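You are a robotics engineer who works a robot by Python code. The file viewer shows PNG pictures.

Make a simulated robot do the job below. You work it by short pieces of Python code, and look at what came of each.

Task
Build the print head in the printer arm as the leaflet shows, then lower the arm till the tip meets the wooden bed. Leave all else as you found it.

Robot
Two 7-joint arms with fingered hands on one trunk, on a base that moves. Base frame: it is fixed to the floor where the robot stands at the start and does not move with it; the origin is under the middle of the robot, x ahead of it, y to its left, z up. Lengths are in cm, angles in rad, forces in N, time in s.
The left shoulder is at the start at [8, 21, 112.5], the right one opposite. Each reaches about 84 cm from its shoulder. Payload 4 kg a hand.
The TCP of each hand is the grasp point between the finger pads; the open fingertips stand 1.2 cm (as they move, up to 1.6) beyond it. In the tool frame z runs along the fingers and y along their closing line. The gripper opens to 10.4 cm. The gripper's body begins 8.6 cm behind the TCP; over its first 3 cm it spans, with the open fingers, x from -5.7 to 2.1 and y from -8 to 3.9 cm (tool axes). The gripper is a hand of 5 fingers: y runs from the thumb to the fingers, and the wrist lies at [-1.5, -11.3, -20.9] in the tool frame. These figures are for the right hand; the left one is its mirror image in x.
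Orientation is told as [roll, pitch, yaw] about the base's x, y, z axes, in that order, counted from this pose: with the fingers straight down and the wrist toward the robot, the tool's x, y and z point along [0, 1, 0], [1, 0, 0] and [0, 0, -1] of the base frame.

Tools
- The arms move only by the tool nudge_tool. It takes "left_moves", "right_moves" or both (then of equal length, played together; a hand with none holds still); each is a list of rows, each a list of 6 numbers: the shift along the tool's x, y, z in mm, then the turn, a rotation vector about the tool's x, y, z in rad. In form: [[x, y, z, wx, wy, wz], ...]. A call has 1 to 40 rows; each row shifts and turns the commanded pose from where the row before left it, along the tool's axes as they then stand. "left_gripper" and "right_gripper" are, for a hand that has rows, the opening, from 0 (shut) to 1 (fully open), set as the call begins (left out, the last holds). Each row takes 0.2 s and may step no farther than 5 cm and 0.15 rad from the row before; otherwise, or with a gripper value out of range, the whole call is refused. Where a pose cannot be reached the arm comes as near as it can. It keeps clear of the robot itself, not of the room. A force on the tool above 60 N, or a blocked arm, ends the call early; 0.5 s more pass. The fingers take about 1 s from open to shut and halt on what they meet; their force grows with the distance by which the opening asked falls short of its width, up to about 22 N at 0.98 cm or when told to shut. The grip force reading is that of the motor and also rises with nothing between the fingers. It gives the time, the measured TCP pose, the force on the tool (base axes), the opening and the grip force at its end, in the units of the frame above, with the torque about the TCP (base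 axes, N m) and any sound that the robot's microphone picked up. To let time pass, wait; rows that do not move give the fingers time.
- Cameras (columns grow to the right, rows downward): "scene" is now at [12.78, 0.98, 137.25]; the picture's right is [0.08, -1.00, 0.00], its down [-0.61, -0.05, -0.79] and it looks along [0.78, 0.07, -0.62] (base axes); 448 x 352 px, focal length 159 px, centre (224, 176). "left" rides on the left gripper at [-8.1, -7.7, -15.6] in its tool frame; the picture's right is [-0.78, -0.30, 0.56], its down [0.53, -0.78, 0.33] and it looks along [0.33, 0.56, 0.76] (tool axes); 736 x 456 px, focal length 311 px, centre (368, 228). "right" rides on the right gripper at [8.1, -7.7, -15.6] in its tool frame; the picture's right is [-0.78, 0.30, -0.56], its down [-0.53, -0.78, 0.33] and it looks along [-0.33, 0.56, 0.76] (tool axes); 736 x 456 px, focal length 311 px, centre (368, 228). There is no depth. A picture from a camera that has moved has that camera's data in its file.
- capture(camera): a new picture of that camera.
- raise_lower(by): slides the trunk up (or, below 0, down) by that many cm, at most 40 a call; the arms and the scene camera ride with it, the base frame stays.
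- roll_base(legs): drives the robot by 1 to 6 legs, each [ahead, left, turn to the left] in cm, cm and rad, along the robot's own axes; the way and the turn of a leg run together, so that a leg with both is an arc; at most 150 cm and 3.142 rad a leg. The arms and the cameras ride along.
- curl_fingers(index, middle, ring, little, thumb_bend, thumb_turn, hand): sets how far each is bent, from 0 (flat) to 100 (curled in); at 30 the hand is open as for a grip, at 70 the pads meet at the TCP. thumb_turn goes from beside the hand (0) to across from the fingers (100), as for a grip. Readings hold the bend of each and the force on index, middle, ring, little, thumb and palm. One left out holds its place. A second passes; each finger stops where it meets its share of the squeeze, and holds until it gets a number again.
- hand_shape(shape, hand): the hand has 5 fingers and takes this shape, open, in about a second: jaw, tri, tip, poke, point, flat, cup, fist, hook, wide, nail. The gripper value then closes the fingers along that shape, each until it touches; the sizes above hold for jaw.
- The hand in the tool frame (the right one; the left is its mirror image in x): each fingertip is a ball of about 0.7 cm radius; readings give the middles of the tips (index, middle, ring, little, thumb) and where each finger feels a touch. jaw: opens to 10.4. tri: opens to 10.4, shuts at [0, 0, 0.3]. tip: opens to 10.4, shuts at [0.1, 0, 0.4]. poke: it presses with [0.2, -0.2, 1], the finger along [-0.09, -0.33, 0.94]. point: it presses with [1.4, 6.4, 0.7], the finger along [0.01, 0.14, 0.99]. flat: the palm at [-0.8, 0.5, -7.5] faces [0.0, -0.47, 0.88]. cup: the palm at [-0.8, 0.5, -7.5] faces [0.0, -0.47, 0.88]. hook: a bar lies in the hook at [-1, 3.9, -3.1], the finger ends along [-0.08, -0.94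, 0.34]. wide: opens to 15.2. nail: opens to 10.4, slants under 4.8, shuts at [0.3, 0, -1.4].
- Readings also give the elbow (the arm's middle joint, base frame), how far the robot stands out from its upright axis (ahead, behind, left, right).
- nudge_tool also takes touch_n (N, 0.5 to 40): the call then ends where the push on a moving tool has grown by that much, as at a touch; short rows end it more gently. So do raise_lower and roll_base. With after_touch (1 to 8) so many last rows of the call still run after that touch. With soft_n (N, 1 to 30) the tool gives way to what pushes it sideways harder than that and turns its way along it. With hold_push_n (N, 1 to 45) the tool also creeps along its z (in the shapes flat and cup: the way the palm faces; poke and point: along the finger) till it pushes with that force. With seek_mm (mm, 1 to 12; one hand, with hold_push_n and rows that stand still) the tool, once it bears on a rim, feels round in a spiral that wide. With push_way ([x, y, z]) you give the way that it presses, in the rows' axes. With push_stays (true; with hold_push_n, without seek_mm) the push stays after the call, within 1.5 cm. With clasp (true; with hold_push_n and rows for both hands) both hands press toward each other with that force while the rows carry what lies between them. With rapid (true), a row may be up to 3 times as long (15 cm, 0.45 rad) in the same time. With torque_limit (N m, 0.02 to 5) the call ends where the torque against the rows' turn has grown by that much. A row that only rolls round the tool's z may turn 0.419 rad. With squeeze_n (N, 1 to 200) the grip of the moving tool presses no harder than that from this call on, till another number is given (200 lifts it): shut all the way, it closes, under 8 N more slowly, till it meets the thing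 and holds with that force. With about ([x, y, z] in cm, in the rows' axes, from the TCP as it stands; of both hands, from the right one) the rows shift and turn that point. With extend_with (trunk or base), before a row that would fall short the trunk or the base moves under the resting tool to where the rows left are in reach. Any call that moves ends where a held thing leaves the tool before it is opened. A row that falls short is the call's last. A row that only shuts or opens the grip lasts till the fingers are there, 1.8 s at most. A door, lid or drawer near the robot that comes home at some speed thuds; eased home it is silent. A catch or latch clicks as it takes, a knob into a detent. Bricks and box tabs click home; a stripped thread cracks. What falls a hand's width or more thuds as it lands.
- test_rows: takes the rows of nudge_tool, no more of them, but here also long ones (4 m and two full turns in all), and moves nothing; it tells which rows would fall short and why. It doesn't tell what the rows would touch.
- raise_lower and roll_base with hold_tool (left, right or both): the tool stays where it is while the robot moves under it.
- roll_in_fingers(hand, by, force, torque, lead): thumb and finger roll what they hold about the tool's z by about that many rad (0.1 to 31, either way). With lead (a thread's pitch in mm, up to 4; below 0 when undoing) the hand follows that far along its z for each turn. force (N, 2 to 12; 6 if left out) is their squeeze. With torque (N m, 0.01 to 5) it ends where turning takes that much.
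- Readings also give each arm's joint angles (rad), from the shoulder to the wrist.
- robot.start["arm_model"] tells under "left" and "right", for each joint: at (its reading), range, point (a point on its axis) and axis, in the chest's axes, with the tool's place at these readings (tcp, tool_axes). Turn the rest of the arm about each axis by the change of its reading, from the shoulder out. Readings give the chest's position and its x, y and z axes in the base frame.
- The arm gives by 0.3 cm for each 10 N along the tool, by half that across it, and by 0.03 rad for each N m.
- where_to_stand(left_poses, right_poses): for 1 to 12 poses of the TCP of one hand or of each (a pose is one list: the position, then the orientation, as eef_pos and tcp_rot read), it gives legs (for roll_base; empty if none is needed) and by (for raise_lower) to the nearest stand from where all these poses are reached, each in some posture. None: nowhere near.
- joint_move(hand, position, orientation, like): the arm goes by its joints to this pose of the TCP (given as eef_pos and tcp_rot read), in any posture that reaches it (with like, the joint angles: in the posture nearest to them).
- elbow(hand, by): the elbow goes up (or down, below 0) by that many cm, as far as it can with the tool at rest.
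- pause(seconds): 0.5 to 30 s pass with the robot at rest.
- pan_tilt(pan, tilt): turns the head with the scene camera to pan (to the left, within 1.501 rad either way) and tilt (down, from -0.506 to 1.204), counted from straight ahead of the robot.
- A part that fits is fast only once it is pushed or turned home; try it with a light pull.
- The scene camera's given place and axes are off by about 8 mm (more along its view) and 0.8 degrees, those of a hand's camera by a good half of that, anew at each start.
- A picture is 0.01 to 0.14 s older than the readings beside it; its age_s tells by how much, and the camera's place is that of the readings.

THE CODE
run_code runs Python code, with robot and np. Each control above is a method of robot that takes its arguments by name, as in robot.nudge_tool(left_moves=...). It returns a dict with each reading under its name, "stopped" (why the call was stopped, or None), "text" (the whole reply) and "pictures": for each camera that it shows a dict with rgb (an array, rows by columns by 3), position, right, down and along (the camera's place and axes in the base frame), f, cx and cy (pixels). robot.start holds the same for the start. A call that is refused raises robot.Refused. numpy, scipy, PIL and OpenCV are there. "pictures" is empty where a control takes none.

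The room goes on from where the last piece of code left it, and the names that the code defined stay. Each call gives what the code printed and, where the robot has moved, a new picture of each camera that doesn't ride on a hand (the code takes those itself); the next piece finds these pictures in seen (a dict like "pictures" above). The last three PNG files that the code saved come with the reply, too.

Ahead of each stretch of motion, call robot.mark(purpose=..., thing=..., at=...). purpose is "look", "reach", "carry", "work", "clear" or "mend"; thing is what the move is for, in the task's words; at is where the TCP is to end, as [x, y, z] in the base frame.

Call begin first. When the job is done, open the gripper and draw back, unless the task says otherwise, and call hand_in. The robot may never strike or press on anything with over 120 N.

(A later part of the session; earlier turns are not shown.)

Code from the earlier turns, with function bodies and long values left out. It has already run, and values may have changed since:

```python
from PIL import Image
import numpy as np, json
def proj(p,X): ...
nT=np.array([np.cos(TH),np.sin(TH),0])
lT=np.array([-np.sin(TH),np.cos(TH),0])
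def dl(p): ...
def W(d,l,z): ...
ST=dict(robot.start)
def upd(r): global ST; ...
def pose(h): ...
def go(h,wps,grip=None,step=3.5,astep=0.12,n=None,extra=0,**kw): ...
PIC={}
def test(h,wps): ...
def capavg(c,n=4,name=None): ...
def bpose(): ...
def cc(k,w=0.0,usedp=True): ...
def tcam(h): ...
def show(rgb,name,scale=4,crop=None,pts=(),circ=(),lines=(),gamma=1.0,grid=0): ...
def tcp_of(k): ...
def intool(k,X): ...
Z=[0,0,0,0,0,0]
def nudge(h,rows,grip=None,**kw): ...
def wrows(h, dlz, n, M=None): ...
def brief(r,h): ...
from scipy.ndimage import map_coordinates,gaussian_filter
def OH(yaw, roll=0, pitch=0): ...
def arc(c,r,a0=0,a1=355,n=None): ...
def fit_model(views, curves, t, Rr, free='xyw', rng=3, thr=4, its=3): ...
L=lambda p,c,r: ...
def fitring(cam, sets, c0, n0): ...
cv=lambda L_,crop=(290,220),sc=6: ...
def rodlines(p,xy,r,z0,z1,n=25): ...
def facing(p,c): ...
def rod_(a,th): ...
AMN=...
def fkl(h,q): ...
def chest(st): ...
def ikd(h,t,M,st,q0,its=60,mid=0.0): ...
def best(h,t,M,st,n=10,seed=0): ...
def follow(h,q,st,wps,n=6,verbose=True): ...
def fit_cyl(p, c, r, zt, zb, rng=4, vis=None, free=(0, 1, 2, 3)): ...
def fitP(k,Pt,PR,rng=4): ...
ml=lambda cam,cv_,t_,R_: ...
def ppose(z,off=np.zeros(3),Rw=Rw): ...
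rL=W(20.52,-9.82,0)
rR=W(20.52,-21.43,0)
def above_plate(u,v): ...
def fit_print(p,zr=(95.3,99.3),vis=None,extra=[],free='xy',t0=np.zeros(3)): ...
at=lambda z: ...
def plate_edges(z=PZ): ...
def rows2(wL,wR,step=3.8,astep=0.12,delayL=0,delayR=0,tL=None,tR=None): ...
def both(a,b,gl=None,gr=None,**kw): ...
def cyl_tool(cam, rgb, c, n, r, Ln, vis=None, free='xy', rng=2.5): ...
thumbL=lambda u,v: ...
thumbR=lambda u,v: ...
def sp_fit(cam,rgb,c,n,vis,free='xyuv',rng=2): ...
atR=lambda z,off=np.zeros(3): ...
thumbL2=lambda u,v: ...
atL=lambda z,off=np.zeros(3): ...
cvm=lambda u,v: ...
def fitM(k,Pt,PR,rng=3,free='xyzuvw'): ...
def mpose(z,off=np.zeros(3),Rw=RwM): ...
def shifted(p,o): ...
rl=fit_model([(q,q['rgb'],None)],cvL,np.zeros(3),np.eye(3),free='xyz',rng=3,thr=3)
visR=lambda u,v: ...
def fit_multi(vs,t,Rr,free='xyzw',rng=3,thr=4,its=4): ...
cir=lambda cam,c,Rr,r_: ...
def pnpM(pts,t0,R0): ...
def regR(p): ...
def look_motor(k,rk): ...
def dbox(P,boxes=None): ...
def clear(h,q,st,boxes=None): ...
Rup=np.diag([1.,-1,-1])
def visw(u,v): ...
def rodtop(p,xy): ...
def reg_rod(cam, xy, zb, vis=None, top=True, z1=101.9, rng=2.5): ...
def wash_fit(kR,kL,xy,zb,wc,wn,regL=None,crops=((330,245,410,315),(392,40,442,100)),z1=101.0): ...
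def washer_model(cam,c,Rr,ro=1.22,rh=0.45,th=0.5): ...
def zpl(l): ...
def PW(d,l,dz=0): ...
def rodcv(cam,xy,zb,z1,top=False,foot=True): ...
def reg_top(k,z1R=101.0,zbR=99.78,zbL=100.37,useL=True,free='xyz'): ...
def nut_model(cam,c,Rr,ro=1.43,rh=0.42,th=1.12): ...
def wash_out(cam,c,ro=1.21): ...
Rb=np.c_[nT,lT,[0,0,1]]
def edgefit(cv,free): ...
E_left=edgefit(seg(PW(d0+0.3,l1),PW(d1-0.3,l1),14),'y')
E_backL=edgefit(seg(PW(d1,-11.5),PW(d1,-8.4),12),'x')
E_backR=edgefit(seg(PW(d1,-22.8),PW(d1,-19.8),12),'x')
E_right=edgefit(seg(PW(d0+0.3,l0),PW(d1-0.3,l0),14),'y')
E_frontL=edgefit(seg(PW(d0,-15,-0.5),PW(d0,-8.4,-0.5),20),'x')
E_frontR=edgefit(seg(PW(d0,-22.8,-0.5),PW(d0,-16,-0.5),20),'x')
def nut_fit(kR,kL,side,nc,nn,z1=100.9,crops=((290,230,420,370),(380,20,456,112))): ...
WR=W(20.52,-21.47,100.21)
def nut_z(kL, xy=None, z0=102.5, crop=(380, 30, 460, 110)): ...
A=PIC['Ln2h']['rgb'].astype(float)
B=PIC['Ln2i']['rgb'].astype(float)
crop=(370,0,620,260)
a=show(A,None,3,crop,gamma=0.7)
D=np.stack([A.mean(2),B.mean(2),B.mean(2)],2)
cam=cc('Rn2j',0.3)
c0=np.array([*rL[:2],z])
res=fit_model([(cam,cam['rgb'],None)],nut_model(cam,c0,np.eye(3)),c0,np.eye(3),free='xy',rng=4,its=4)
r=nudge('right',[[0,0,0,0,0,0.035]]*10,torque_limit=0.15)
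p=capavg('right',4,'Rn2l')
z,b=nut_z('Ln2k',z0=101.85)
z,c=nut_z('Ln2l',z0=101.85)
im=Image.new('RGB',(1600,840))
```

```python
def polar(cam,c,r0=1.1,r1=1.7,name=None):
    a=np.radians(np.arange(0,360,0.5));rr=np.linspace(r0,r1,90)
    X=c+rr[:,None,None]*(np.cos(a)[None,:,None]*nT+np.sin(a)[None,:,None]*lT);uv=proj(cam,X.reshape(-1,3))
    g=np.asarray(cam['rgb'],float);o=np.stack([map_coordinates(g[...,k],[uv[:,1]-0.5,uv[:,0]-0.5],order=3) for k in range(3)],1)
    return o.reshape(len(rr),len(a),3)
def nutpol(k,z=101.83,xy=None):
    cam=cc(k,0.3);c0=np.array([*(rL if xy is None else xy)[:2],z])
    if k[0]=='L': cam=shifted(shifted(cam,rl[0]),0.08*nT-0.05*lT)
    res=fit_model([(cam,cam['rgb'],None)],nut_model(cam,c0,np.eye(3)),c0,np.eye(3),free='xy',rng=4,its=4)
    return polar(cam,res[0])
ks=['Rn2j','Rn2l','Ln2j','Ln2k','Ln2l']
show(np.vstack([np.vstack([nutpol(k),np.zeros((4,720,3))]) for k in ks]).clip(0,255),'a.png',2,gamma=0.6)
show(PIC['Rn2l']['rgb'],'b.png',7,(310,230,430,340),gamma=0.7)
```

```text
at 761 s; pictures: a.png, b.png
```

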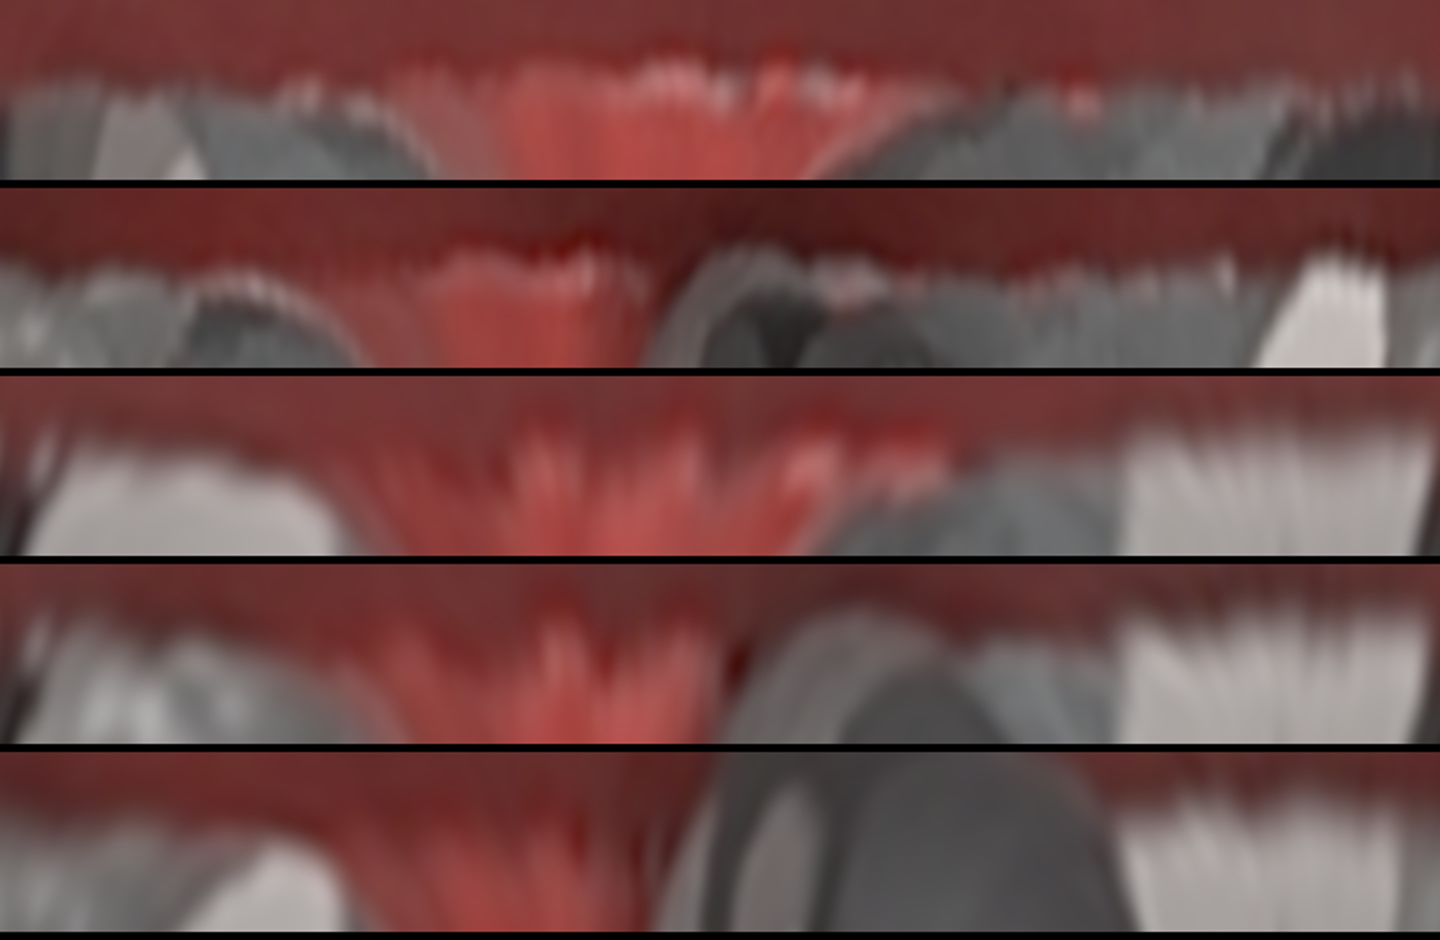

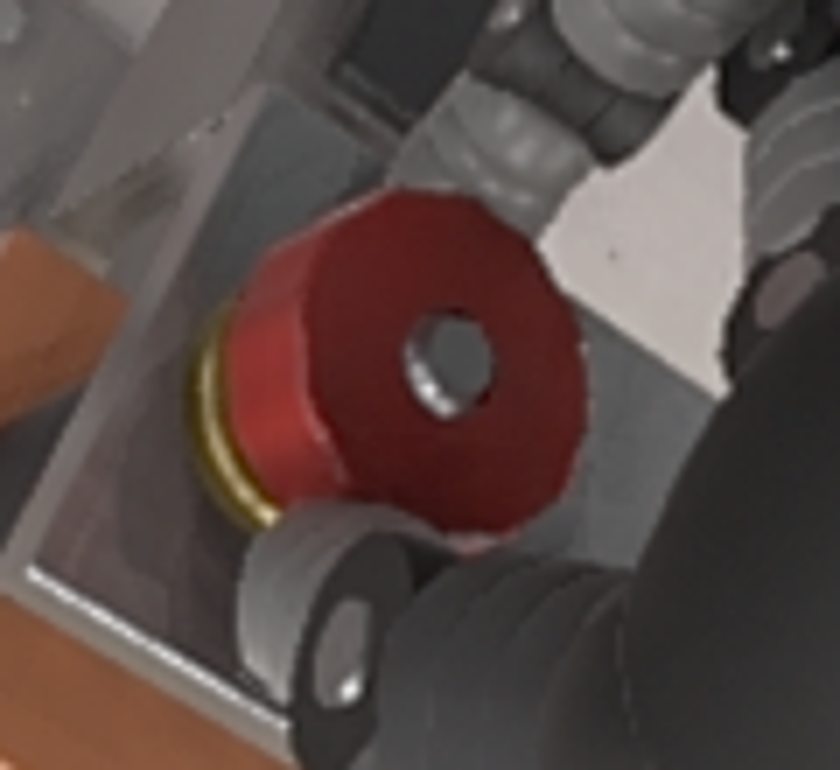

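```python
r=robot.capture(camera='scene');print([k for k in r.keys()][:40])
ms=[]
for i in range(8):
    r=robot.capture(camera='scene')
    if 'right_moment' in r: ms.append(r['right_moment']+r['right_force'])
print(np.array(ms),r.get('time_s'))
```

```text
['stopped', 'text', 'taken', 'pictures']
[] None
at 761 s; pictures: none, as the robot has not moved
```

```python
def stroke(back=0.7,fwd=0.7,lim=0.2,sq=15,dz=0.0,cx=(0.03,-0.03)):
    n=int(np.ceil(back/0.25))
    r=nudge('right',[Z]+[[0,0,dz*10/n,0,0,-back/n]]*n,grip=0.36,about=[cx[0],cx[1],0])
    r=nudge('right',[Z],grip=0,squeeze_n=sq);m0=r['right_moment'][2]
    n=int(np.ceil(fwd/0.05))
    r=nudge('right',[[0,0,0,0,0,fwd/n]]*n,torque_limit=lim,about=[cx[0],cx[1],0])
    print('Mz',m0,'->',r['right_moment'][2],r['stopped'],r['right_finger forces'],r.get('right_touch'),r.get('sound'))
    return r
robot.mark(purpose='work',thing='red thumb nut',at=[float(x) for x in W(20.55,-9.8,101.42)])
r=stroke(0.7,0.68,0.2)
p=capavg('right',4,'Rn2m');pl=capavg('left',4,'Ln2m')
z,b=nut_z('Ln2m',z0=101.85)
ks=['Rn2l','Rn2m','Ln2l','Ln2m']
show(np.vstack([np.vstack([nutpol(k),np.zeros((4,720,3))]) for k in ks]).clip(0,255),'a.png',2,gamma=0.6)
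```

```text
right stop:  | dlz [ 20.71  -9.81 101.48] rot [0.004, -0.002, 0.756] F [-0.4, -0.4, 0.3] M [0.01, 0.03, -0.01] open 3.8 grip 0.1 t 763.4
right stop:  | dlz [ 20.67  -9.89 101.32] rot [0.002, -0.004, 0.756] F [-0.1, -1.4, -0.5] M [-0.03, 0.0, 0.03] open 2.37 grip 14.7 t 764.9
   right_mean force : [0.06, -0.31, -0.11]
   right_touch : [[-0.05, 1.23, 0.29], None, None, None, [-0.04, -1.47, 0.25]]
right stop: stopped in row 10 (right hand): the torque grew by the amount asked; t | dlz [ 20.5   -9.7  101.44] rot [0.003, 0.0, 0.33] F [1.0, 0.0, -0.1] M [0.04, -0.04, 0.25] open 2.21 grip 15.2 t 767.9
   right_touch : [[0.04, 1.46, 0.35], None, None, None, [-0.26, -1.4, 0.29]]
Mz 0.03 -> 0.25 stopped in row 10 (right hand): the torque grew by the amount asked; the commanded pose is now the measured one [14.8, 0.0, 0.0, 0.0, 15.0, 0.0] [[0.04, 1.46, 0.35], None, None, None, [-0.26, -1.4, 0.29]] None
nut top [ 20.52  -9.82 101.81] (0.26, 92, [0.007])
at 768 s; pictures: scene, a.png
```

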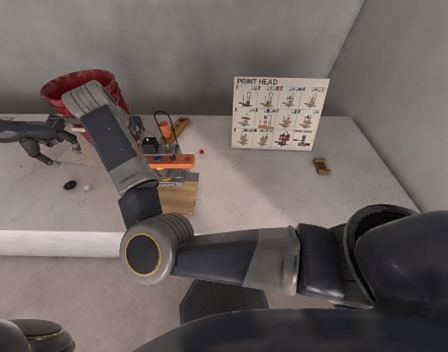

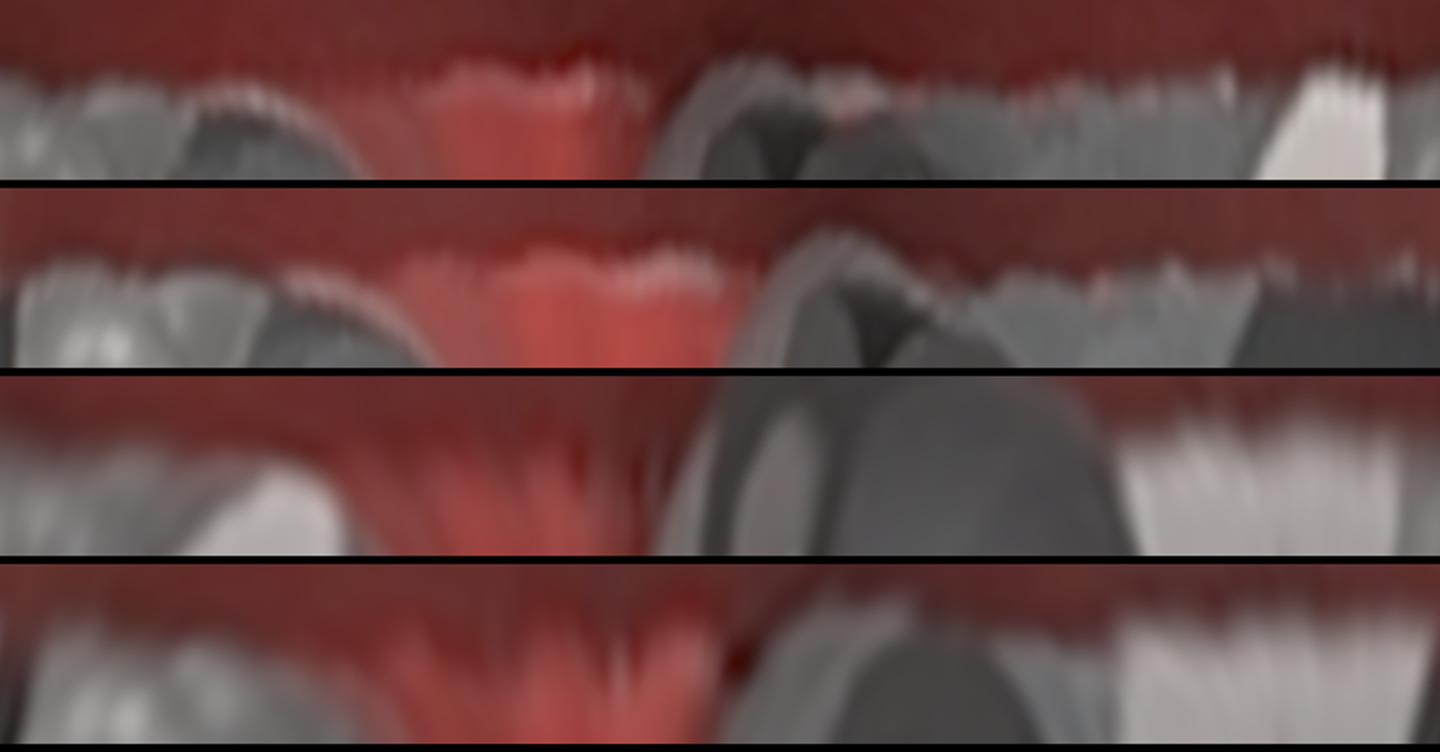

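```python
robot.mark(purpose='clear',thing='red thumb nut',at=[float(x) for x in W(20.5,-9.7,107)])
r=nudge('right',[Z,Z]+wrows('right',[0,0,5.5],3),grip=0.44)
p=capavg('right',4,'Rn2n');pl=capavg('left',4,'Ln2n')
z,b=nut_z('Ln2n',z0=101.85)
show(pl['rgb'],'a.png',4,(370,0,620,260),gamma=0.7)
q0=np.array(ST['right_joint angles'])
for bh in (0.45,0.55,0.65):
  for cz in (116,112,109):
    s_=(-30.5,-42.1,bh,cz)
    for hd in (0.6,0.8,1.0):
        M1=OH(hd);t1=W(47.2,-26.81,71.47)
        q,_,_,_=ikd('right',W(25,-22,107),OH(0.5),s_,q0,mid=0.05)
        for w,M_ in ((W(36,-31,102),OH(hd)),(W(45,-29,88),M1),(W(47,-27.5,78),M1),(t1,M1)):
            q,e,mg,el=ikd('right',w,M_,s_,q,mid=0.05)
        c_=clear('right',q,s_)
        qp,ep,mgp,elp=ikd('right',W(20.52,-21.43,103),OH(0.5),s_,q0,mid=0.05)
        print(bh,cz,hd,'pick err',round(e,2),'mg',round(mg,2),[float(v) for v in c_.values()],'| place',round(ep,2),round(mgp,2))
```

```text
right stop:  | dlz [ 20.6  -10.08 106.81] rot [0.0, -0.002, 0.324] F [-0.3, -0.6, 0.5] M [0.01, -0.01, -0.02] open 4.67 grip 0.1 t 770.5
nut top [ 20.52  -9.82 101.8 ] (0.25, 97, [0.007])
0.45 116 0.6 pick err 2.13 mg 0.0 [5.4, 8.3, 3.5, 13.1] | place 0.0 0.55
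0.45 116 0.8 pick err 2.78 mg 0.0 [6.8, 9.1, 5.6, 13.5] | place 0.0 0.55
0.45 116 1.0 pick err 3.69 mg 0.0 [7.8, 9.7, 7.0, 13.9] | place 0.0 0.55
0.45 112 0.6 pick err 0.98 mg 0.0 [5.2, 8.1, 3.1, 11.7] | place 0.0 0.49
0.45 112 0.8 pick err 1.65 mg 0.0 [6.6, 8.9, 5.3, 12.2] | place 0.0 0.49
0.45 112 1.0 pick err 2.59 mg 0.0 [7.8, 9.6, 7.6, 12.6] | place 0.0 0.49
0.45 109 0.6 pick err 0.28 mg 0.0 [5.1, 8.0, 2.8, 10.9] | place 0.0 0.45
0.45 109 0.8 pick err 0.96 mg 0.0 [6.6, 8.9, 5.2, 11.4] | place 0.0 0.45
0.45 109 1.0 pick err 1.92 mg 0.0 [7.8, 9.6, 7.5, 11.9] | place 0.0 0.45
0.55 116 0.6 pick err 0.62 mg 0.0 [5.1, 8.0, 2.9, 11.4] | place 0.0 0.53
0.55 116 0.8 pick err 1.32 mg 0.0 [6.5, 8.8, 5.2, 11.9] | place 0.0 0.53
0.55 116 1.0 pick err 2.29 mg 0.0 [7.7, 9.5, 7.4, 12.4] | place 0.0 0.53
0.55 112 0.6 pick err 0.01 mg 0.17 [3.9, 7.9, 2.7, 8.7] | place 0.0 0.47
0.55 112 0.8 pick err 0.22 mg 0.0 [6.6, 8.8, 4.9, 10.6] | place 0.0 0.47
0.55 112 1.0 pick err 1.21 mg 0.0 [7.8, 9.5, 7.3, 11.1] | place 0.0 0.47
0.55 109 0.6 pick err 0.0 mg 0.32 [2.9, 7.9, 2.7, 7.0] | place 0.0 0.43
0.55 109 0.8 pick err 0.01 mg 0.17 [5.2, 8.8, 4.9, 8.2] | place 0.0 0.43
0.55 109 1.0 pick err 0.55 mg 0.0 [7.6, 9.6, 7.2, 10.3] | place 0.0 0.43
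0.65 116 0.6 pick err 0.0 mg 0.23 [3.5, 7.9, 2.7, 8.2] | place 0.0 0.51
0.65 116 0.8 pick err 0.03 mg 0.02 [6.5, 8.8, 4.9, 10.3] | place 0.0 0.51
0.65 116 1.0 pick err 1.01 mg 0.0 [7.7, 9.4, 7.2, 11.0] | place 0.0 0.51
0.65 112 0.6 pick err 0.0 mg 0.43 [1.9, 7.9, 2.7, 5.9] | place 0.0 0.46
0.65 112 0.8 pick err 0.0 mg 0.31 [3.8, 8.8, 4.9, 6.5] | place 0.0 0.46
0.65 112 1.0 pick err 0.02 mg 0.03 [7.1, 9.6, 7.0, 9.4] | place 0.0 0.46
0.65 109 0.6 pick err 0.0 mg 0.53 [0.9, 7.9, 2.7, 4.8] | place 0.0 0.42
0.65 109 0.8 pick err 0.0 mg 0.42 [2.6, 8.8, 4.9, 4.9] | place 0.0 0.42
0.65 109 1.0 pick err 0.0 mg 0.23 [5.3, 9.6, 7.0, 6.5] | place 0.0 0.42
at 771 s; pictures: scene, a.png
```

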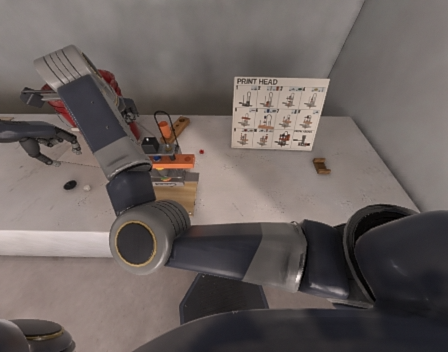

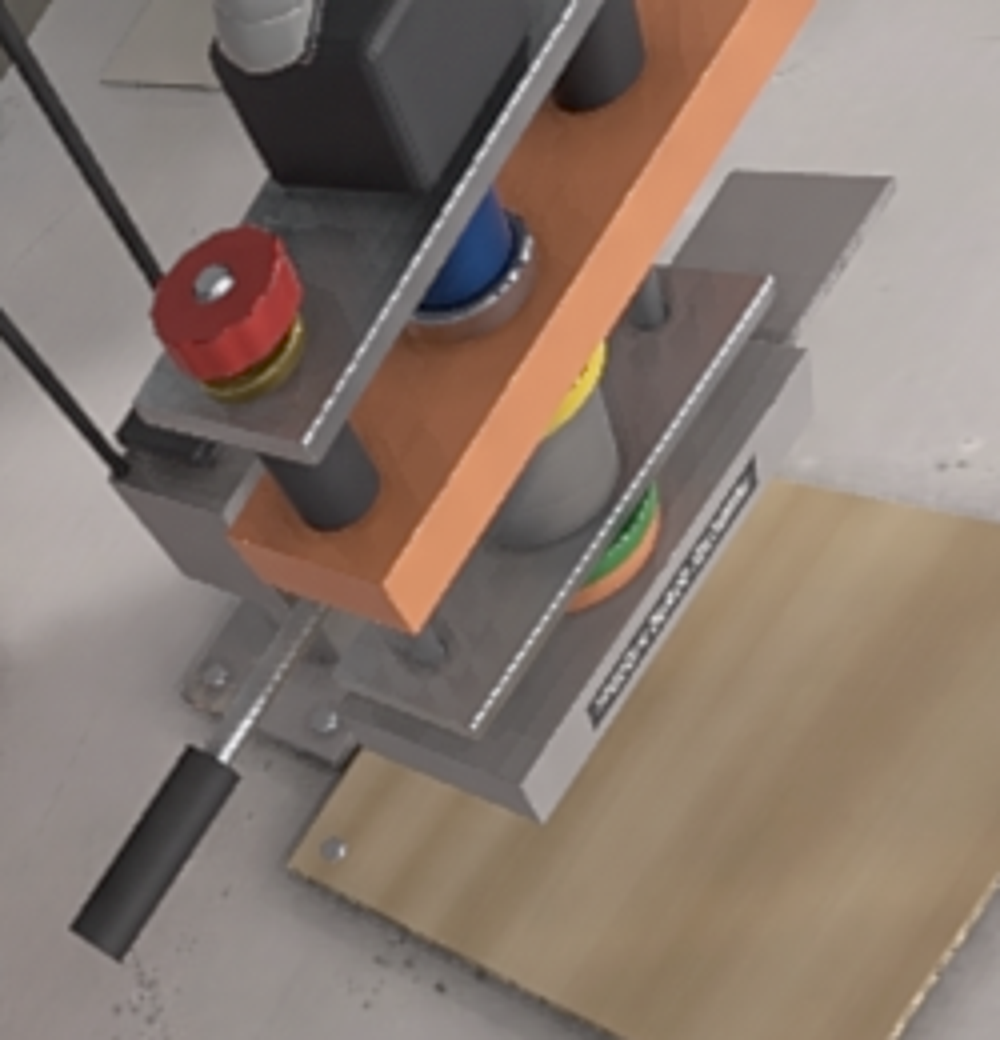

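```python
for bh in (0.7,0.75,0.8):
  for cz in (116,):
    s_=(-30.5,-42.1,bh,cz)
    for hd in (0.7,0.8,0.9):
        M1=OH(hd);t1=W(47.2,-26.81,71.47)
        q,e0,mg0,_=ikd('right',pose('right')[0],pose('right')[1],s_,q0,mid=0.05);cl=[]
        for w,M_ in ((W(26,-20,107),OH(0.45)),(W(37,-31,102),OH(hd)),(W(45,-30,88),M1),(W(47,-27.8,78),M1),(t1,M1)):
            q,e,mg,el=ikd('right',w,M_,s_,q,mid=0.05);cl.append(list(clear('right',q,s_).values()))
        qp,ep,mgp,elp=ikd('right',W(20.52,-21.43,103),OH(0.6),s_,q0,mid=0.05)
        print(bh,cz,hd,'hold',round(e0,2),round(mg0,2),'pick err',round(e,2),'mg',round(mg,2),el.round(0),np.min(cl,0),'| place',round(ep,2),round(mgp,2),qp.round(2),elp.round(0))
print(AMN['right']['lo'],AMN['right']['hi'])
```

```text
0.7 116 0.7 hold 0.0 0.54 pick err 0.0 mg 0.29 [ 11. -38. 103.] [3.6 8.4 3.8 7.3] | place 0.0 0.48 [-0.92  1.4   1.13  1.79 -1.09 -1.53 -0.63] [-14. -24. 110.]
0.7 116 0.8 hold 0.0 0.54 pick err 0.01 mg 0.2 [ 13. -40. 103.] [4.8 8.8 4.9 7.8] | place 0.0 0.48 [-0.92  1.4   1.13  1.79 -1.09 -1.53 -0.63] [-14. -24. 110.]
0.7 116 0.9 hold 0.0 0.54 pick err 0.03 mg 0.06 [ 14. -42. 104.] [6.4 9.2 6.  8.2] | place 0.0 0.48 [-0.92  1.4   1.13  1.79 -1.09 -1.53 -0.63] [-14. -24. 110.]
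0.75 116 0.7 hold 0.0 0.53 pick err 0.0 mg 0.39 [ 11. -36. 103.] [2.6 8.4 3.8 6.1] | place 0.0 0.47 [-0.89  1.41  1.13  1.84 -1.1  -1.53 -0.66] [-14. -23. 110.]
0.75 116 0.8 hold 0.0 0.53 pick err 0.0 mg 0.32 [ 12. -38. 103.] [3.6 8.8 4.9 6.6] | place 0.0 0.47 [-0.89  1.41  1.13  1.84 -1.1  -1.53 -0.66] [-14. -23. 110.]
0.75 116 0.9 hold 0.0 0.53 pick err 0.0 mg 0.22 [ 13. -39. 103.] [5.  9.2 6.  7.4] | place 0.0 0.47 [-0.89  1.41  1.13  1.84 -1.1  -1.53 -0.66] [-14. -23. 110.]
0.8 116 0.7 hold 0.0 0.53 pick err 0.0 mg 0.47 [ 11. -35. 102.] [1.7 8.4 3.8 5.2] | place 0.0 0.46 [-0.85  1.42  1.14  1.88 -1.11 -1.54 -0.69] [-14. -22. 111.]
0.8 116 0.8 hold 0.0 0.53 pick err 0.0 mg 0.41 [ 12. -36. 103.] [2.7 8.8 4.9 5.5] | place 0.0 0.46 [-0.85  1.42  1.14  1.88 -1.11 -1.54 -0.69] [-14. -22. 111.]
0.8 116 0.9 hold 0.0 0.53 pick err 0.0 mg 0.32 [ 13. -37. 103.] [3.9 9.2 6.  6. ] | place 0.0 0.46 [-0.85  1.42  1.14  1.88 -1.11 -1.54 -0.69] [-14. -22. 111.]
[-1.87 -1.15 -2.57  0.03 -2.86 -2.01 -3.  ] [1.87 2.16 2.57 2.57 2.86 2.01 3.  ]
at 771 s; pictures: none, as the robot has not moved
```

```python
M1=OH(0.8);t1=W(47.2,-26.81,71.47)-M1@np.array([0.05,0,0])
robot.mark(purpose='reach',thing='red thumb nut',at=[float(x) for x in t1])
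r=upd(robot.roll_base(legs=[[0,0,0.45]],hold_tool='right'));print(r['stopped'],np.round(bpose(),3),r['stands out']);brief(r,'right');brief(r,'left')
wps=[(W(26,-20,107.3),OH(0.48)),(W(37,-31,103),OH(0.78)),(W(45,-30.5,89),M1),(W(47,-28,79),M1),(t1+[0,0,2.6],M1)]
r=test('right',wps+[(t1,M1)])
st=(*bpose(),ST['chest position'][2]);q=np.array(ST['right_joint angles'])
for w in wps+[(t1,M1)]:
    q,wm=follow('right',q,st,[w]);print('   ',{k:float(v) for k,v in clear('right',q,st).items()})
```

```text
None [-30.69 -41.92   0.72] [64.7, 27.0, 55.2, 29.9]
right stop:  | dlz [ 20.45 -10.03 106.82] rot [0.006, -0.003, 0.326] F [0.2, 0.7, 0.5] M [0.02, 0.02, -0.01] open 4.67 grip 0.0 t 774.8
left stop:  | dlz [-13.12  20.25 104.62] rot [-0.001, -0.001, -0.042] F [0.4, -0.3, -0.3] M [0.03, 0.03, 0.01] open 4.24 grip 0.0 t 774.8
every row is in reach
right fingertips at the last pose, as now bent (base frame): [[99.9, 11.0, 71.0], [99.4, 7.7, 76.2], [100.8, 6.6, 77.0], [101.8, 6.1, 77.6], [97.5, 5.4, 71.1]]
[ 26. -20. 107.] err 0.0 mg 0.55 [-0.77  1.58  1.13  1.55 -1.25 -1.45 -0.5 ] [-10. -23. 115.]
    {'fore': 18.4, 'wrist': 12.0, 'cam': 15.8, 'elb': 24.5}
[ 37. -31. 103.] err 0.0 mg 0.48 [-0.27  1.63  1.36  1.39 -1.   -1.52 -1.13] [  4. -27. 117.]
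    {'fore': 15.6, 'wrist': 16.2, 'cam': 16.5, 'elb': 14.9}
[ 45. -30.  89.] err 0.0 mg 0.78 [-0.03  1.38  1.47  0.97 -0.79 -1.23 -1.13] [  9. -31. 110.]
    {'fore': 9.4, 'wrist': 11.6, 'cam': 9.1, 'elb': 9.1}
[ 47. -28.  79.] err 0.0 mg 0.6 [ 0.1   1.21  1.4   0.63 -0.67 -0.98 -1.04] [ 11. -35. 105.]
    {'fore': 5.5, 'wrist': 9.5, 'cam': 6.1, 'elb': 7.4}
[ 47. -27.  74.] err 0.0 mg 0.38 [ 0.19  1.14  1.31  0.41 -0.62 -0.83 -0.97] [ 11. -37. 103.]
    {'fore': 4.1, 'wrist': 8.4, 'cam': 4.9, 'elb': 6.9}
[ 47. -27.  71.] err 0.0 mg 0.24 [ 0.27  1.11  1.23  0.27 -0.58 -0.74 -0.94] [ 12. -39. 102.]
    {'fore': 4.4, 'wrist': 8.9, 'cam': 4.9, 'elb': 7.3}
at 775 s; pictures: scene
```

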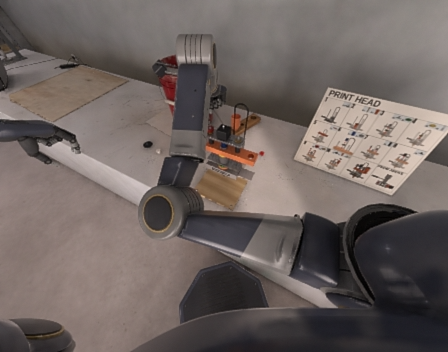

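```python
r=go('right',wps,step=3.5,extra=1)
print(r['right_fingertips'],dl(np.array(r['right_elbow'])))
n1=W(47.2,-26.81,71.77)
p=capavg('right',4,'Rn1a');cam=cc('Rn1a',0.3)
cv_=nut_model(cam,n1,np.eye(3));res=fit_model([(cam,cam['rgb'],None)],cv_,n1,np.eye(3),free='xy',rng=4,its=4)
n1=res[0];it=intool('Rn1a',n1);print(dl(n1),res[2:],'in tool',it.round(2))
show(p['rgb'],'a.png',5,(270,200,460,370),gamma=0.7,lines=ml(cam,cv_,res[0],res[1]))
```

```text
right stop:  | dlz [ 47.1  -26.9   74.24] rot [0.0, 0.005, 0.802] F [0.8, -0.8, 0.2] M [-0.01, 0.0, -0.01] open 4.67 grip 0.1 t 779.3
[[-0.08, 3.07, 0.37], [-0.94, -0.25, -4.74], [-2.54, -0.68, -5.61], [-3.67, -0.86, -6.18], [-0.01, -3.12, 0.3]] [ 11.39 -36.18 103.88]
[ 47.24 -26.82  71.77] (0.13, 105, [0.004, 0.004]) in tool [-0.03  0.18  2.45]
at 779 s; pictures: scene, a.png
```

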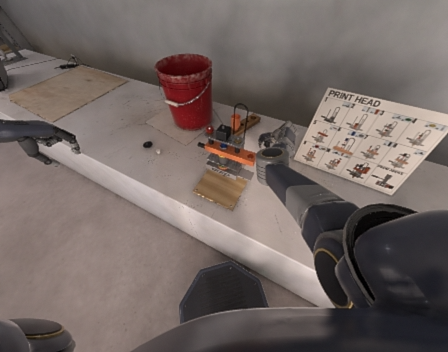

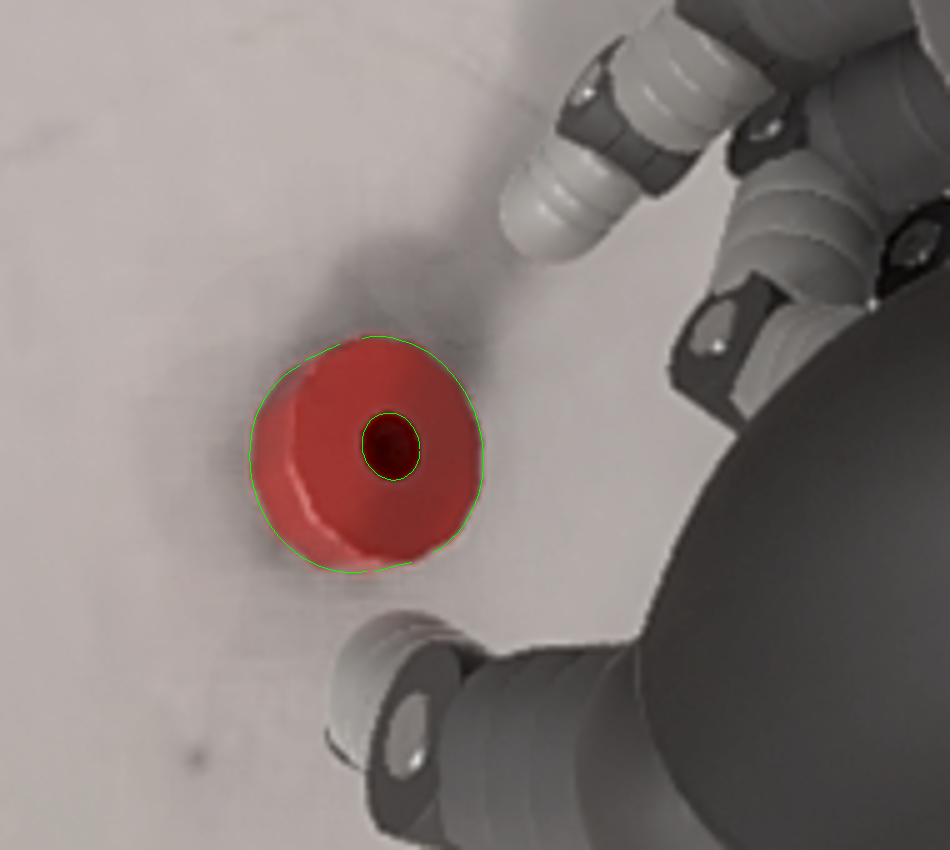

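```python
r=nudge('right',[[-0.3,1.2,14,0,0,0],[0,0,13.7,0,0,0],Z])
p=capavg('right',4,'Rn1b');cam=cc('Rn1b',0.3)
cv_=nut_model(cam,n1,np.eye(3));res=fit_model([(cam,cam['rgb'],None)],cv_,n1,np.eye(3),free='xy',rng=4,its=4)
it=intool('Rn1b',res[0]);print(dl(res[0]),res[2:],'in tool',it.round(2))
if abs(it[0]-0.02)<0.2 and abs(it[1])<0.35 and abs(it[2]+0.3)<0.22:
    r=nudge('right',[Z,Z],grip=0,squeeze_n=6)
    print(r['right_finger forces'],r.get('right_touch'),r['right_fingertips'])
    if r['right_opening']>2.2:
        robot.mark(purpose='carry',thing='red thumb nut',at=[float(x) for x in W(20.5,-21.5,102.3)])
        r=nudge('right',wrows('right',[-0.1,-0.3,2.4],2))
    p=capavg('right',4,'Rn1c');tc=tcam('right');rgb=p['rgb']
    c0=np.array([0.05,-0.03,it[2]]);cv_=nut_model(tc,c0,Rup)
    for free in ('xy','xyuv','xyzuv'):
        res=fit_model([(tc,rgb,None)],cv_,c0,Rup,free=free,rng=3,its=4)
        print(free,res[0].round(2),(-res[1][:,2]).round(3),res[2:])
    show(rgb,'a.png',8,(315,230,425,335),gamma=0.7,lines=ml(tc,cv_,res[0],res[1]))
```

```text
right stop:  | dlz [ 47.19 -26.88  71.24] rot [0.0, 0.005, 0.801] F [0.2, 0.5, -0.4] M [0.01, 0.04, 0.0] open 4.67 grip 0.1 t 780.9
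[ 47.2  -26.91  71.77] (0.25, 101, [0.005, 0.004]) in tool [ 0.03 -0.04 -0.49]
right stop:  | dlz [ 47.17 -26.85  71.23] rot [0.0, 0.005, 0.802] F [0.4, 0.4, -0.1] M [0.01, -0.03, 0.03] open 2.62 grip 6.2 t 782.8
   right_mean force : [-0.08, -0.16, -0.01]
   right_touch : [[-0.11, 1.24, 0.37], None, None, None, [0.13, -1.45, 0.29]]
[5.2, 0.1, 0.0, 0.1, 5.2, 0.1] [[-0.11, 1.24, 0.37], None, None, None, [0.13, -1.45, 0.29]] [[0.03, 1.77, 0.3], [-0.86, -0.2, -5.34], [-2.51, -0.68, -6.18], [-3.57, -0.71, -6.67], [0.0, -2.13, 0.28]]
right stop:  | dlz [ 47.17 -27.01  73.83] rot [0.0, 0.003, 0.801] F [0.6, 0.4, -0.2] M [0.04, -0.01, -0.01] open 2.62 grip 5.8 t 783.7
   right_touch : [[-0.04, 1.28, 0.37], None, None, None, [0.13, -1.51, 0.31]]
xy [-0.04 -0.08 -0.49] [-0. -0.  1.] (0.24, 96, [0.004, 0.005])
xyuv [-0.05 -0.08 -0.49] [0.01 0.01 1.  ] (0.24, 98, [0.006, 0.007, 0.012, 0.01])
xyzuv [-0.08 -0.05 -0.43] [0.01 0.01 1.  ] (0.23, 99, [0.022, 0.02, 0.041, 0.012, 0.01])
at 784 s; pictures: scene, a.png
```

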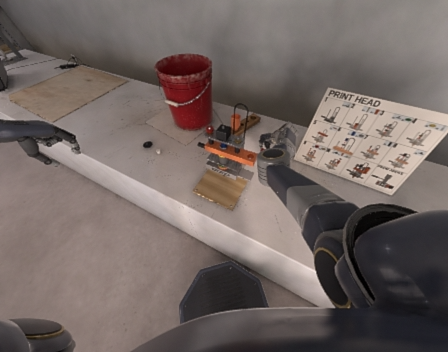

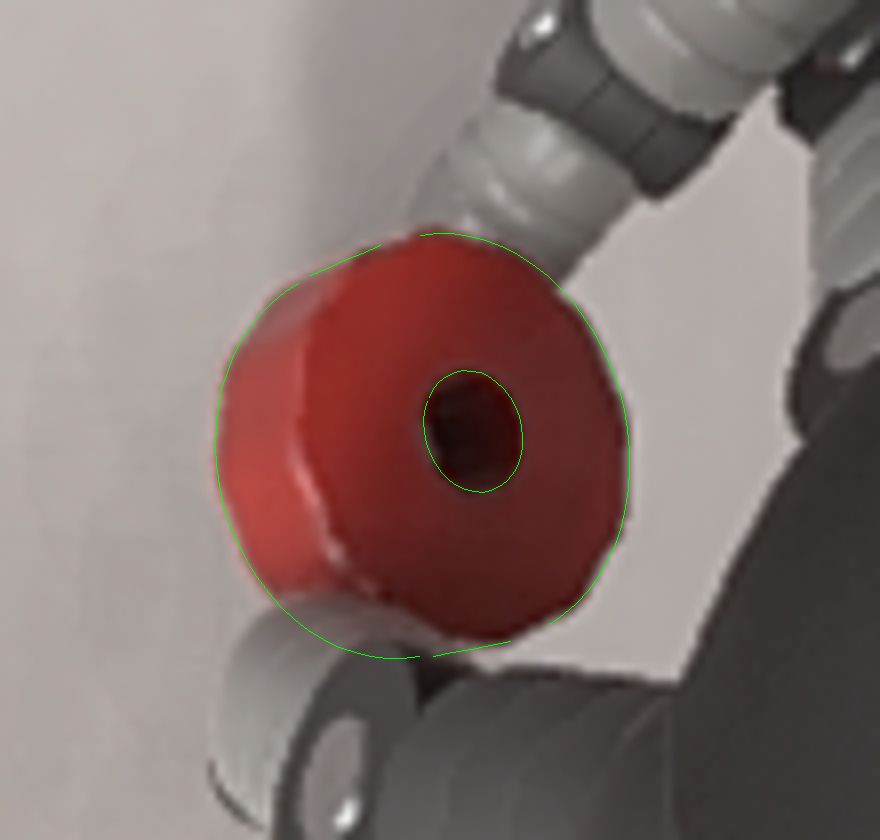

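```python
nc=np.array([-0.04,-0.08,-0.49]);nn=np.array([0.0,0.0,1.0]);nb=nc+1.65*nn
Mh=OH(0.4)
tgt=np.array([*rR[:2],102.7])-Mh@nb;print(dl(tgt))
wps=[(W(46.5,-28.5,80),OH(0.8)),(W(44,-30.5,90),OH(0.78)),(W(35,-29.5,103),OH(0.62)),(W(23,-23,106),Mh),(tgt+[0,0,1.2],Mh),(tgt,Mh)]
q=np.array(ST['right_joint angles'])
for w in wps:
    q,wm=follow('right',q,st,[w]);print('   ',{k:float(v) for k,v in clear('right',q,st).items()})
r=test('right',wps)
if 'every row is in reach' in r['text']:
    robot.mark(purpose='carry',thing='red thumb nut',at=[float(x) for x in tgt])
    r=go('right',wps,step=3.2,extra=2)
    p=capavg('right',4,'Rn1d');cam=cc('Rn1d',0.3)
    lines=ml(cam,[E_left,E_backL,E_backR,E_right,E_frontL,E_frontR]+nut_model(cam,W(20.52,-9.82,101.8),np.eye(3))*0,np.zeros(3),np.eye(3))+rodtop(cam,rR)+[L(cam,W(20.52,-9.82,101.8),1.43),L(cam,WR,1.21)]
    show(p['rgb'],'a.png',3,(100,30,480,420),gamma=0.7,lines=lines)
```

```text
[ 20.58 -21.36 103.86]
[ 46. -28.  80.] err 0.0 mg 0.67 [ 0.07  1.19  1.33  0.71 -0.6  -1.04 -1.04] [ 10. -34. 104.]
    {'fore': 5.6, 'wrist': 9.8, 'cam': 6.7, 'elb': 7.1}
[ 44. -30.  90.] err 0.0 mg 0.68 [-0.05  1.28  1.26  1.05 -0.62 -1.33 -1.03] [  8. -31. 107.]
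    {'fore': 8.3, 'wrist': 11.5, 'cam': 9.3, 'elb': 8.0}
[ 35. -29. 103.] err 0.0 mg 0.45 [-0.36  1.48  1.18  1.49 -0.92 -1.56 -0.89] [  1. -26. 113.]
    {'fore': 13.7, 'wrist': 15.4, 'cam': 14.3, 'elb': 13.9}
[ 23. -23. 106.] err 0.0 mg 0.54 [-0.87  1.53  1.12  1.74 -1.28 -1.46 -0.49] [-13. -23. 114.]
    {'fore': 19.5, 'wrist': 12.0, 'cam': 15.2, 'elb': 26.9}
[ 21. -21. 105.] err 0.0 mg 0.61 [-0.98  1.53  1.16  1.77 -1.34 -1.4  -0.43] [-17. -23. 114.]
    {'fore': 19.6, 'wrist': 10.6, 'cam': 15.2, 'elb': 30.3}
[ 21. -21. 104.] err 0.0 mg 0.64 [-0.99  1.52  1.2   1.78 -1.33 -1.36 -0.44] [-17. -23. 114.]
    {'fore': 18.6, 'wrist': 9.6, 'cam': 14.2, 'elb': 30.6}
every row is in reach
right fingertips at the last pose, as now bent (base frame): [[73.2, 5.2, 103.4], [72.4, 3.2, 109.6], [73.3, 1.8, 110.2], [74.1, 1.0, 110.8], [70.4, 2.6, 103.4]]
right stop:  | dlz [ 20.79 -21.21 103.61] rot [-0.001, -0.002, 0.4] F [0.8, -0.2, 0.1] M [-0.02, 0.0, -0.02] open 2.62 grip 5.7 t 788.5
   right_mean force : [-0.03, -0.06, -0.09]
   right_touch : [[-0.12, 1.22, 0.39], None, None, None, [0.08, -1.44, 0.26]]
at 789 s; pictures: scene, a.png
```

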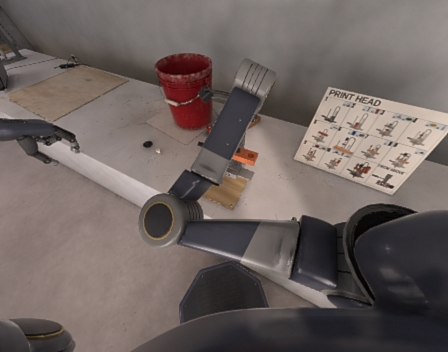

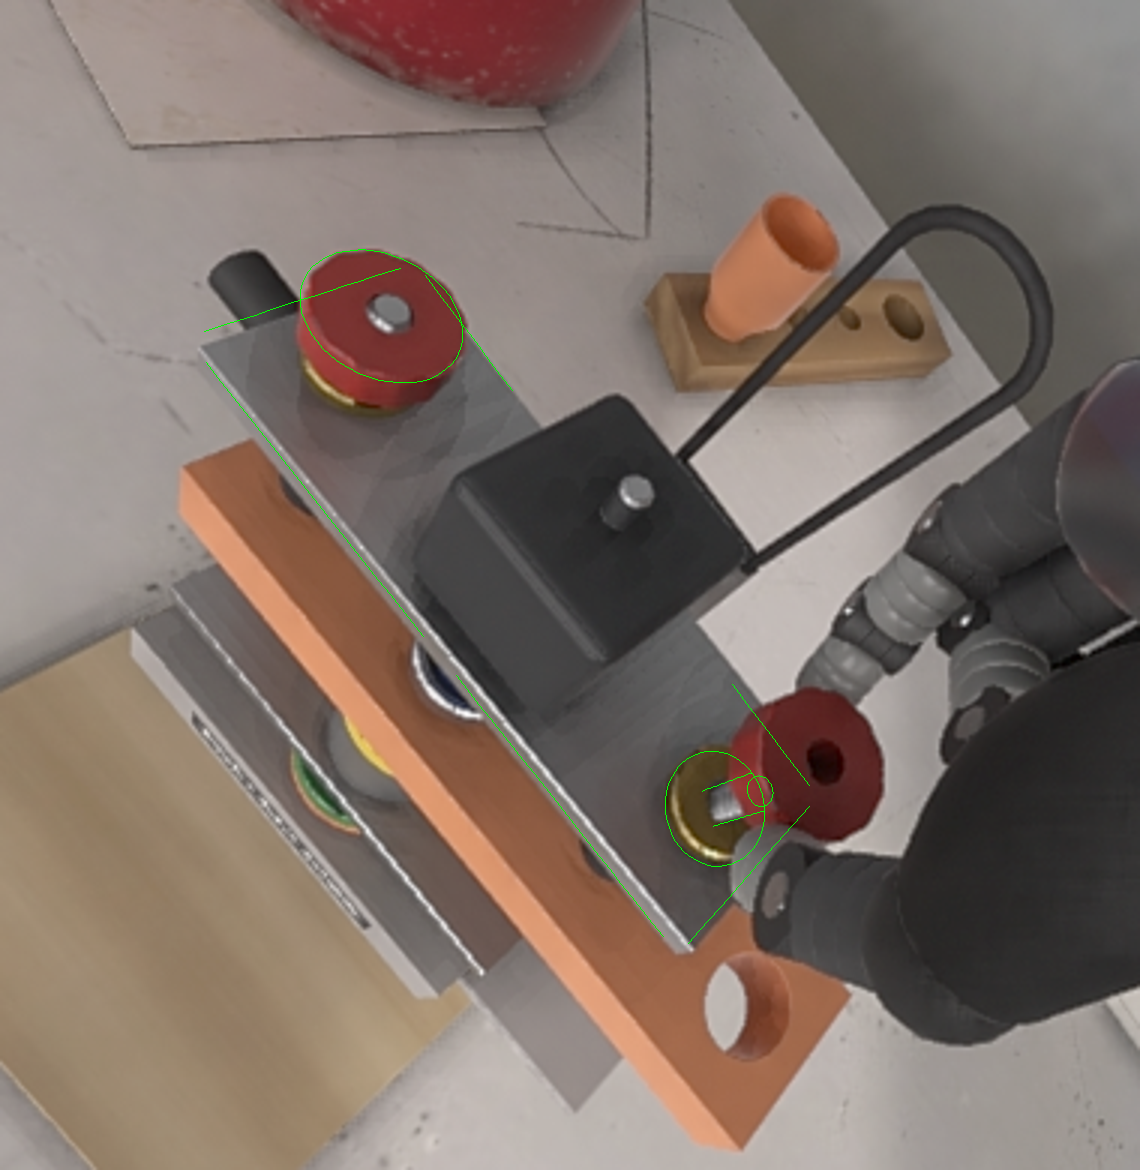

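```python
def nutw(cam,c): return [(a+c,b) for a,b in nut_model(cam,c,np.eye(3))]
NL=W(20.52,-9.82,101.8)
def regR(k,z1=100.9,zb=100.3,wash=False,pic=True):
    cam=cc(k,0.3);t,M=tcp_of(k)
    for nm,cv_ in (('nut+sides',nutw(cam,NL)[1:]+[arc(NL+[0,0,0.22],0.28)]+rodcv(cam,rR,zb,z1,foot=False)*3),('+foot',nutw(cam,NL)[1:]+rodcv(cam,rR,zb,z1)*3)):
        for free in ('xy','xyz'):
            res=fit_model([(cam,cam['rgb'],None)],cv_,np.zeros(3),np.eye(3),free=free,rng=3,its=5);o=res[0]
            print(nm,free,(o@Rb).round(2),res[2:],'bottom',dl(t-o+M@nb))
    if pic:
        ln=ml(cam,cv_+wash_out(cam,W(20.52,-21.43,zb)),res[0],res[1])
        im=Image.new('RGB',(1600,800));im.paste(show(cam['rgb'],None,10,(190,100,270,180),gamma=0.7,lines=ln),(0,0));im.paste(show(cam['rgb'],None,10,(315,250,395,330),gamma=0.7,lines=ln),(800,0));im.save('a.png')
regR('Rn1d')
tc=tcam('right');res=fit_model([(tc,PIC['Rn1d']['rgb'],None)],nut_model(tc,nc,Rup),nc,Rup,free='xyuv',rng=3,its=4);print(res[0].round(2),(-res[1][:,2]).round(3),res[2:])
```

```text
nut+sides xy [0.11 0.01 0.  ] (0.25, 142, [0.005, 0.003]) bottom [ 20.64 -21.37 102.38]
nut+sides xyz [ 0.04 -0.05  0.11] (0.25, 116, [0.006, 0.007, 0.013]) bottom [ 20.71 -21.31 102.27]
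+foot xy [0.13 0.01 0.  ] (0.24, 133, [0.005, 0.003]) bottom [ 20.62 -21.37 102.38]
+foot xyz [ 0.05 -0.06  0.14] (0.27, 109, [0.007, 0.006, 0.014]) bottom [ 20.7  -21.3  102.24]
[-0.11 -0.06 -0.49] [0.   0.02 1.  ] (0.16, 98, [0.005, 0.006, 0.01, 0.009])
at 789 s; pictures: a.png
```

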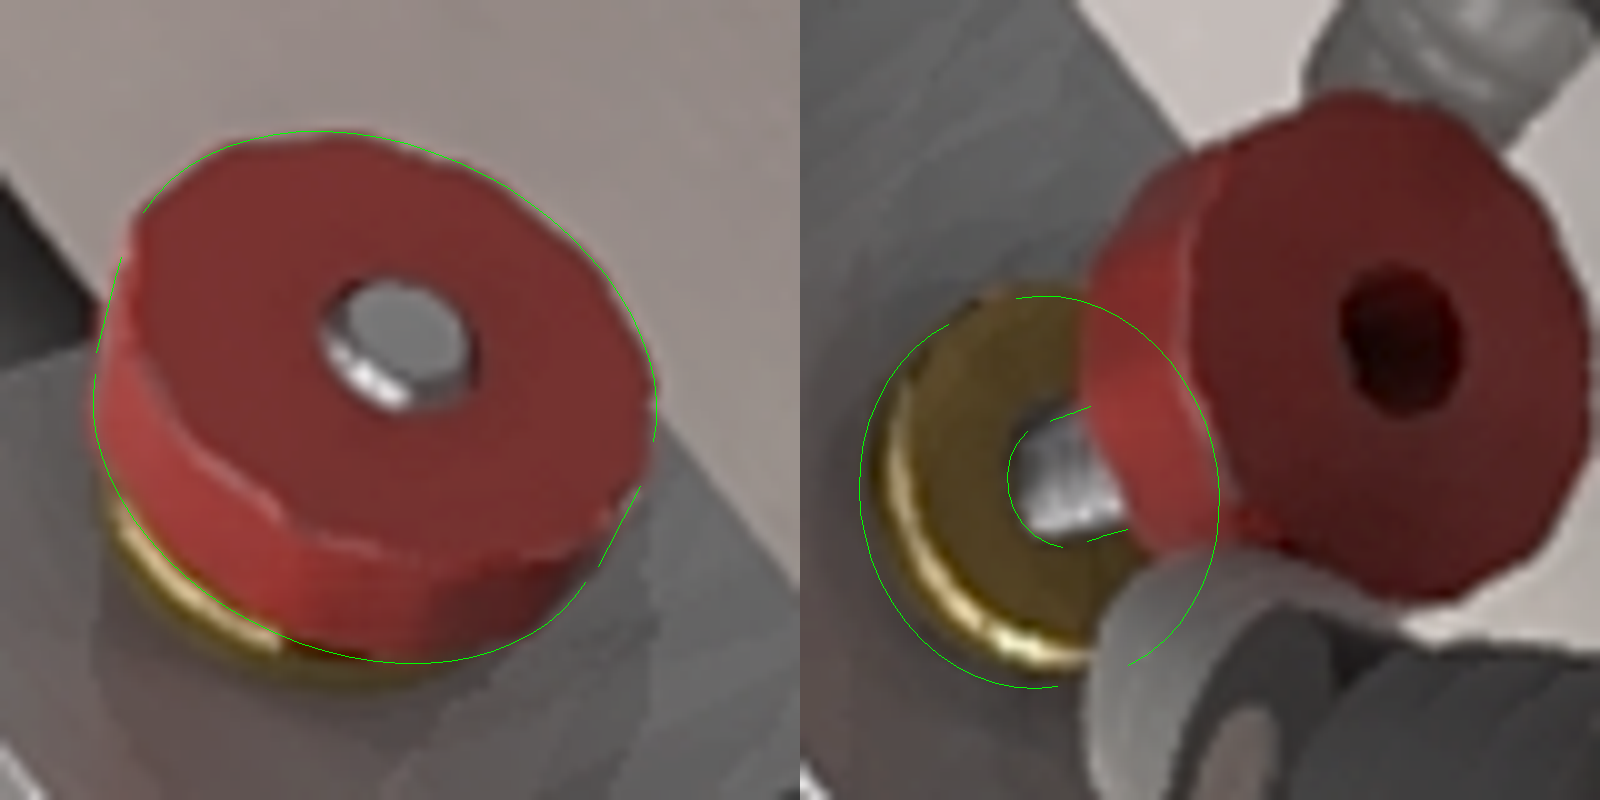

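```python
nc=np.array([-0.09,-0.06,-0.49]);nn=np.array([0.0,0.015,1.0]);nb=nc+1.65*nn
r=nudge('right',wrows('right',[-0.14,-0.02,0],1)+[Z])
p=capavg('right',4,'Rn1e');regR('Rn1e')
```

```text
right stop:  | dlz [ 20.71 -21.36 103.46] rot [-0.001, -0.002, 0.4] F [1.0, 0.7, 0.5] M [0.01, -0.01, 0.02] open 2.25 grip 6.1 t 789.1
   right_touch : [[-0.1, 1.4, 0.34], None, None, None, [0.1, -1.43, 0.37]]
nut+sides xy [ 0.09 -0.01  0.  ] (0.37, 146, [0.005, 0.004]) bottom [ 20.58 -21.41 102.34]
nut+sides xyz [ 0.08 -0.02  0.02] (0.36, 152, [0.006, 0.005, 0.011]) bottom [ 20.59 -21.4  102.32]
+foot xy [ 0.1 -0.   0. ] (0.31, 116, [0.006, 0.004]) bottom [ 20.57 -21.41 102.34]
+foot xyz [ 0.08 -0.02  0.04] (0.31, 124, [0.007, 0.006, 0.012]) bottom [ 20.59 -21.4  102.29]
at 789 s; pictures: scene, a.png
```

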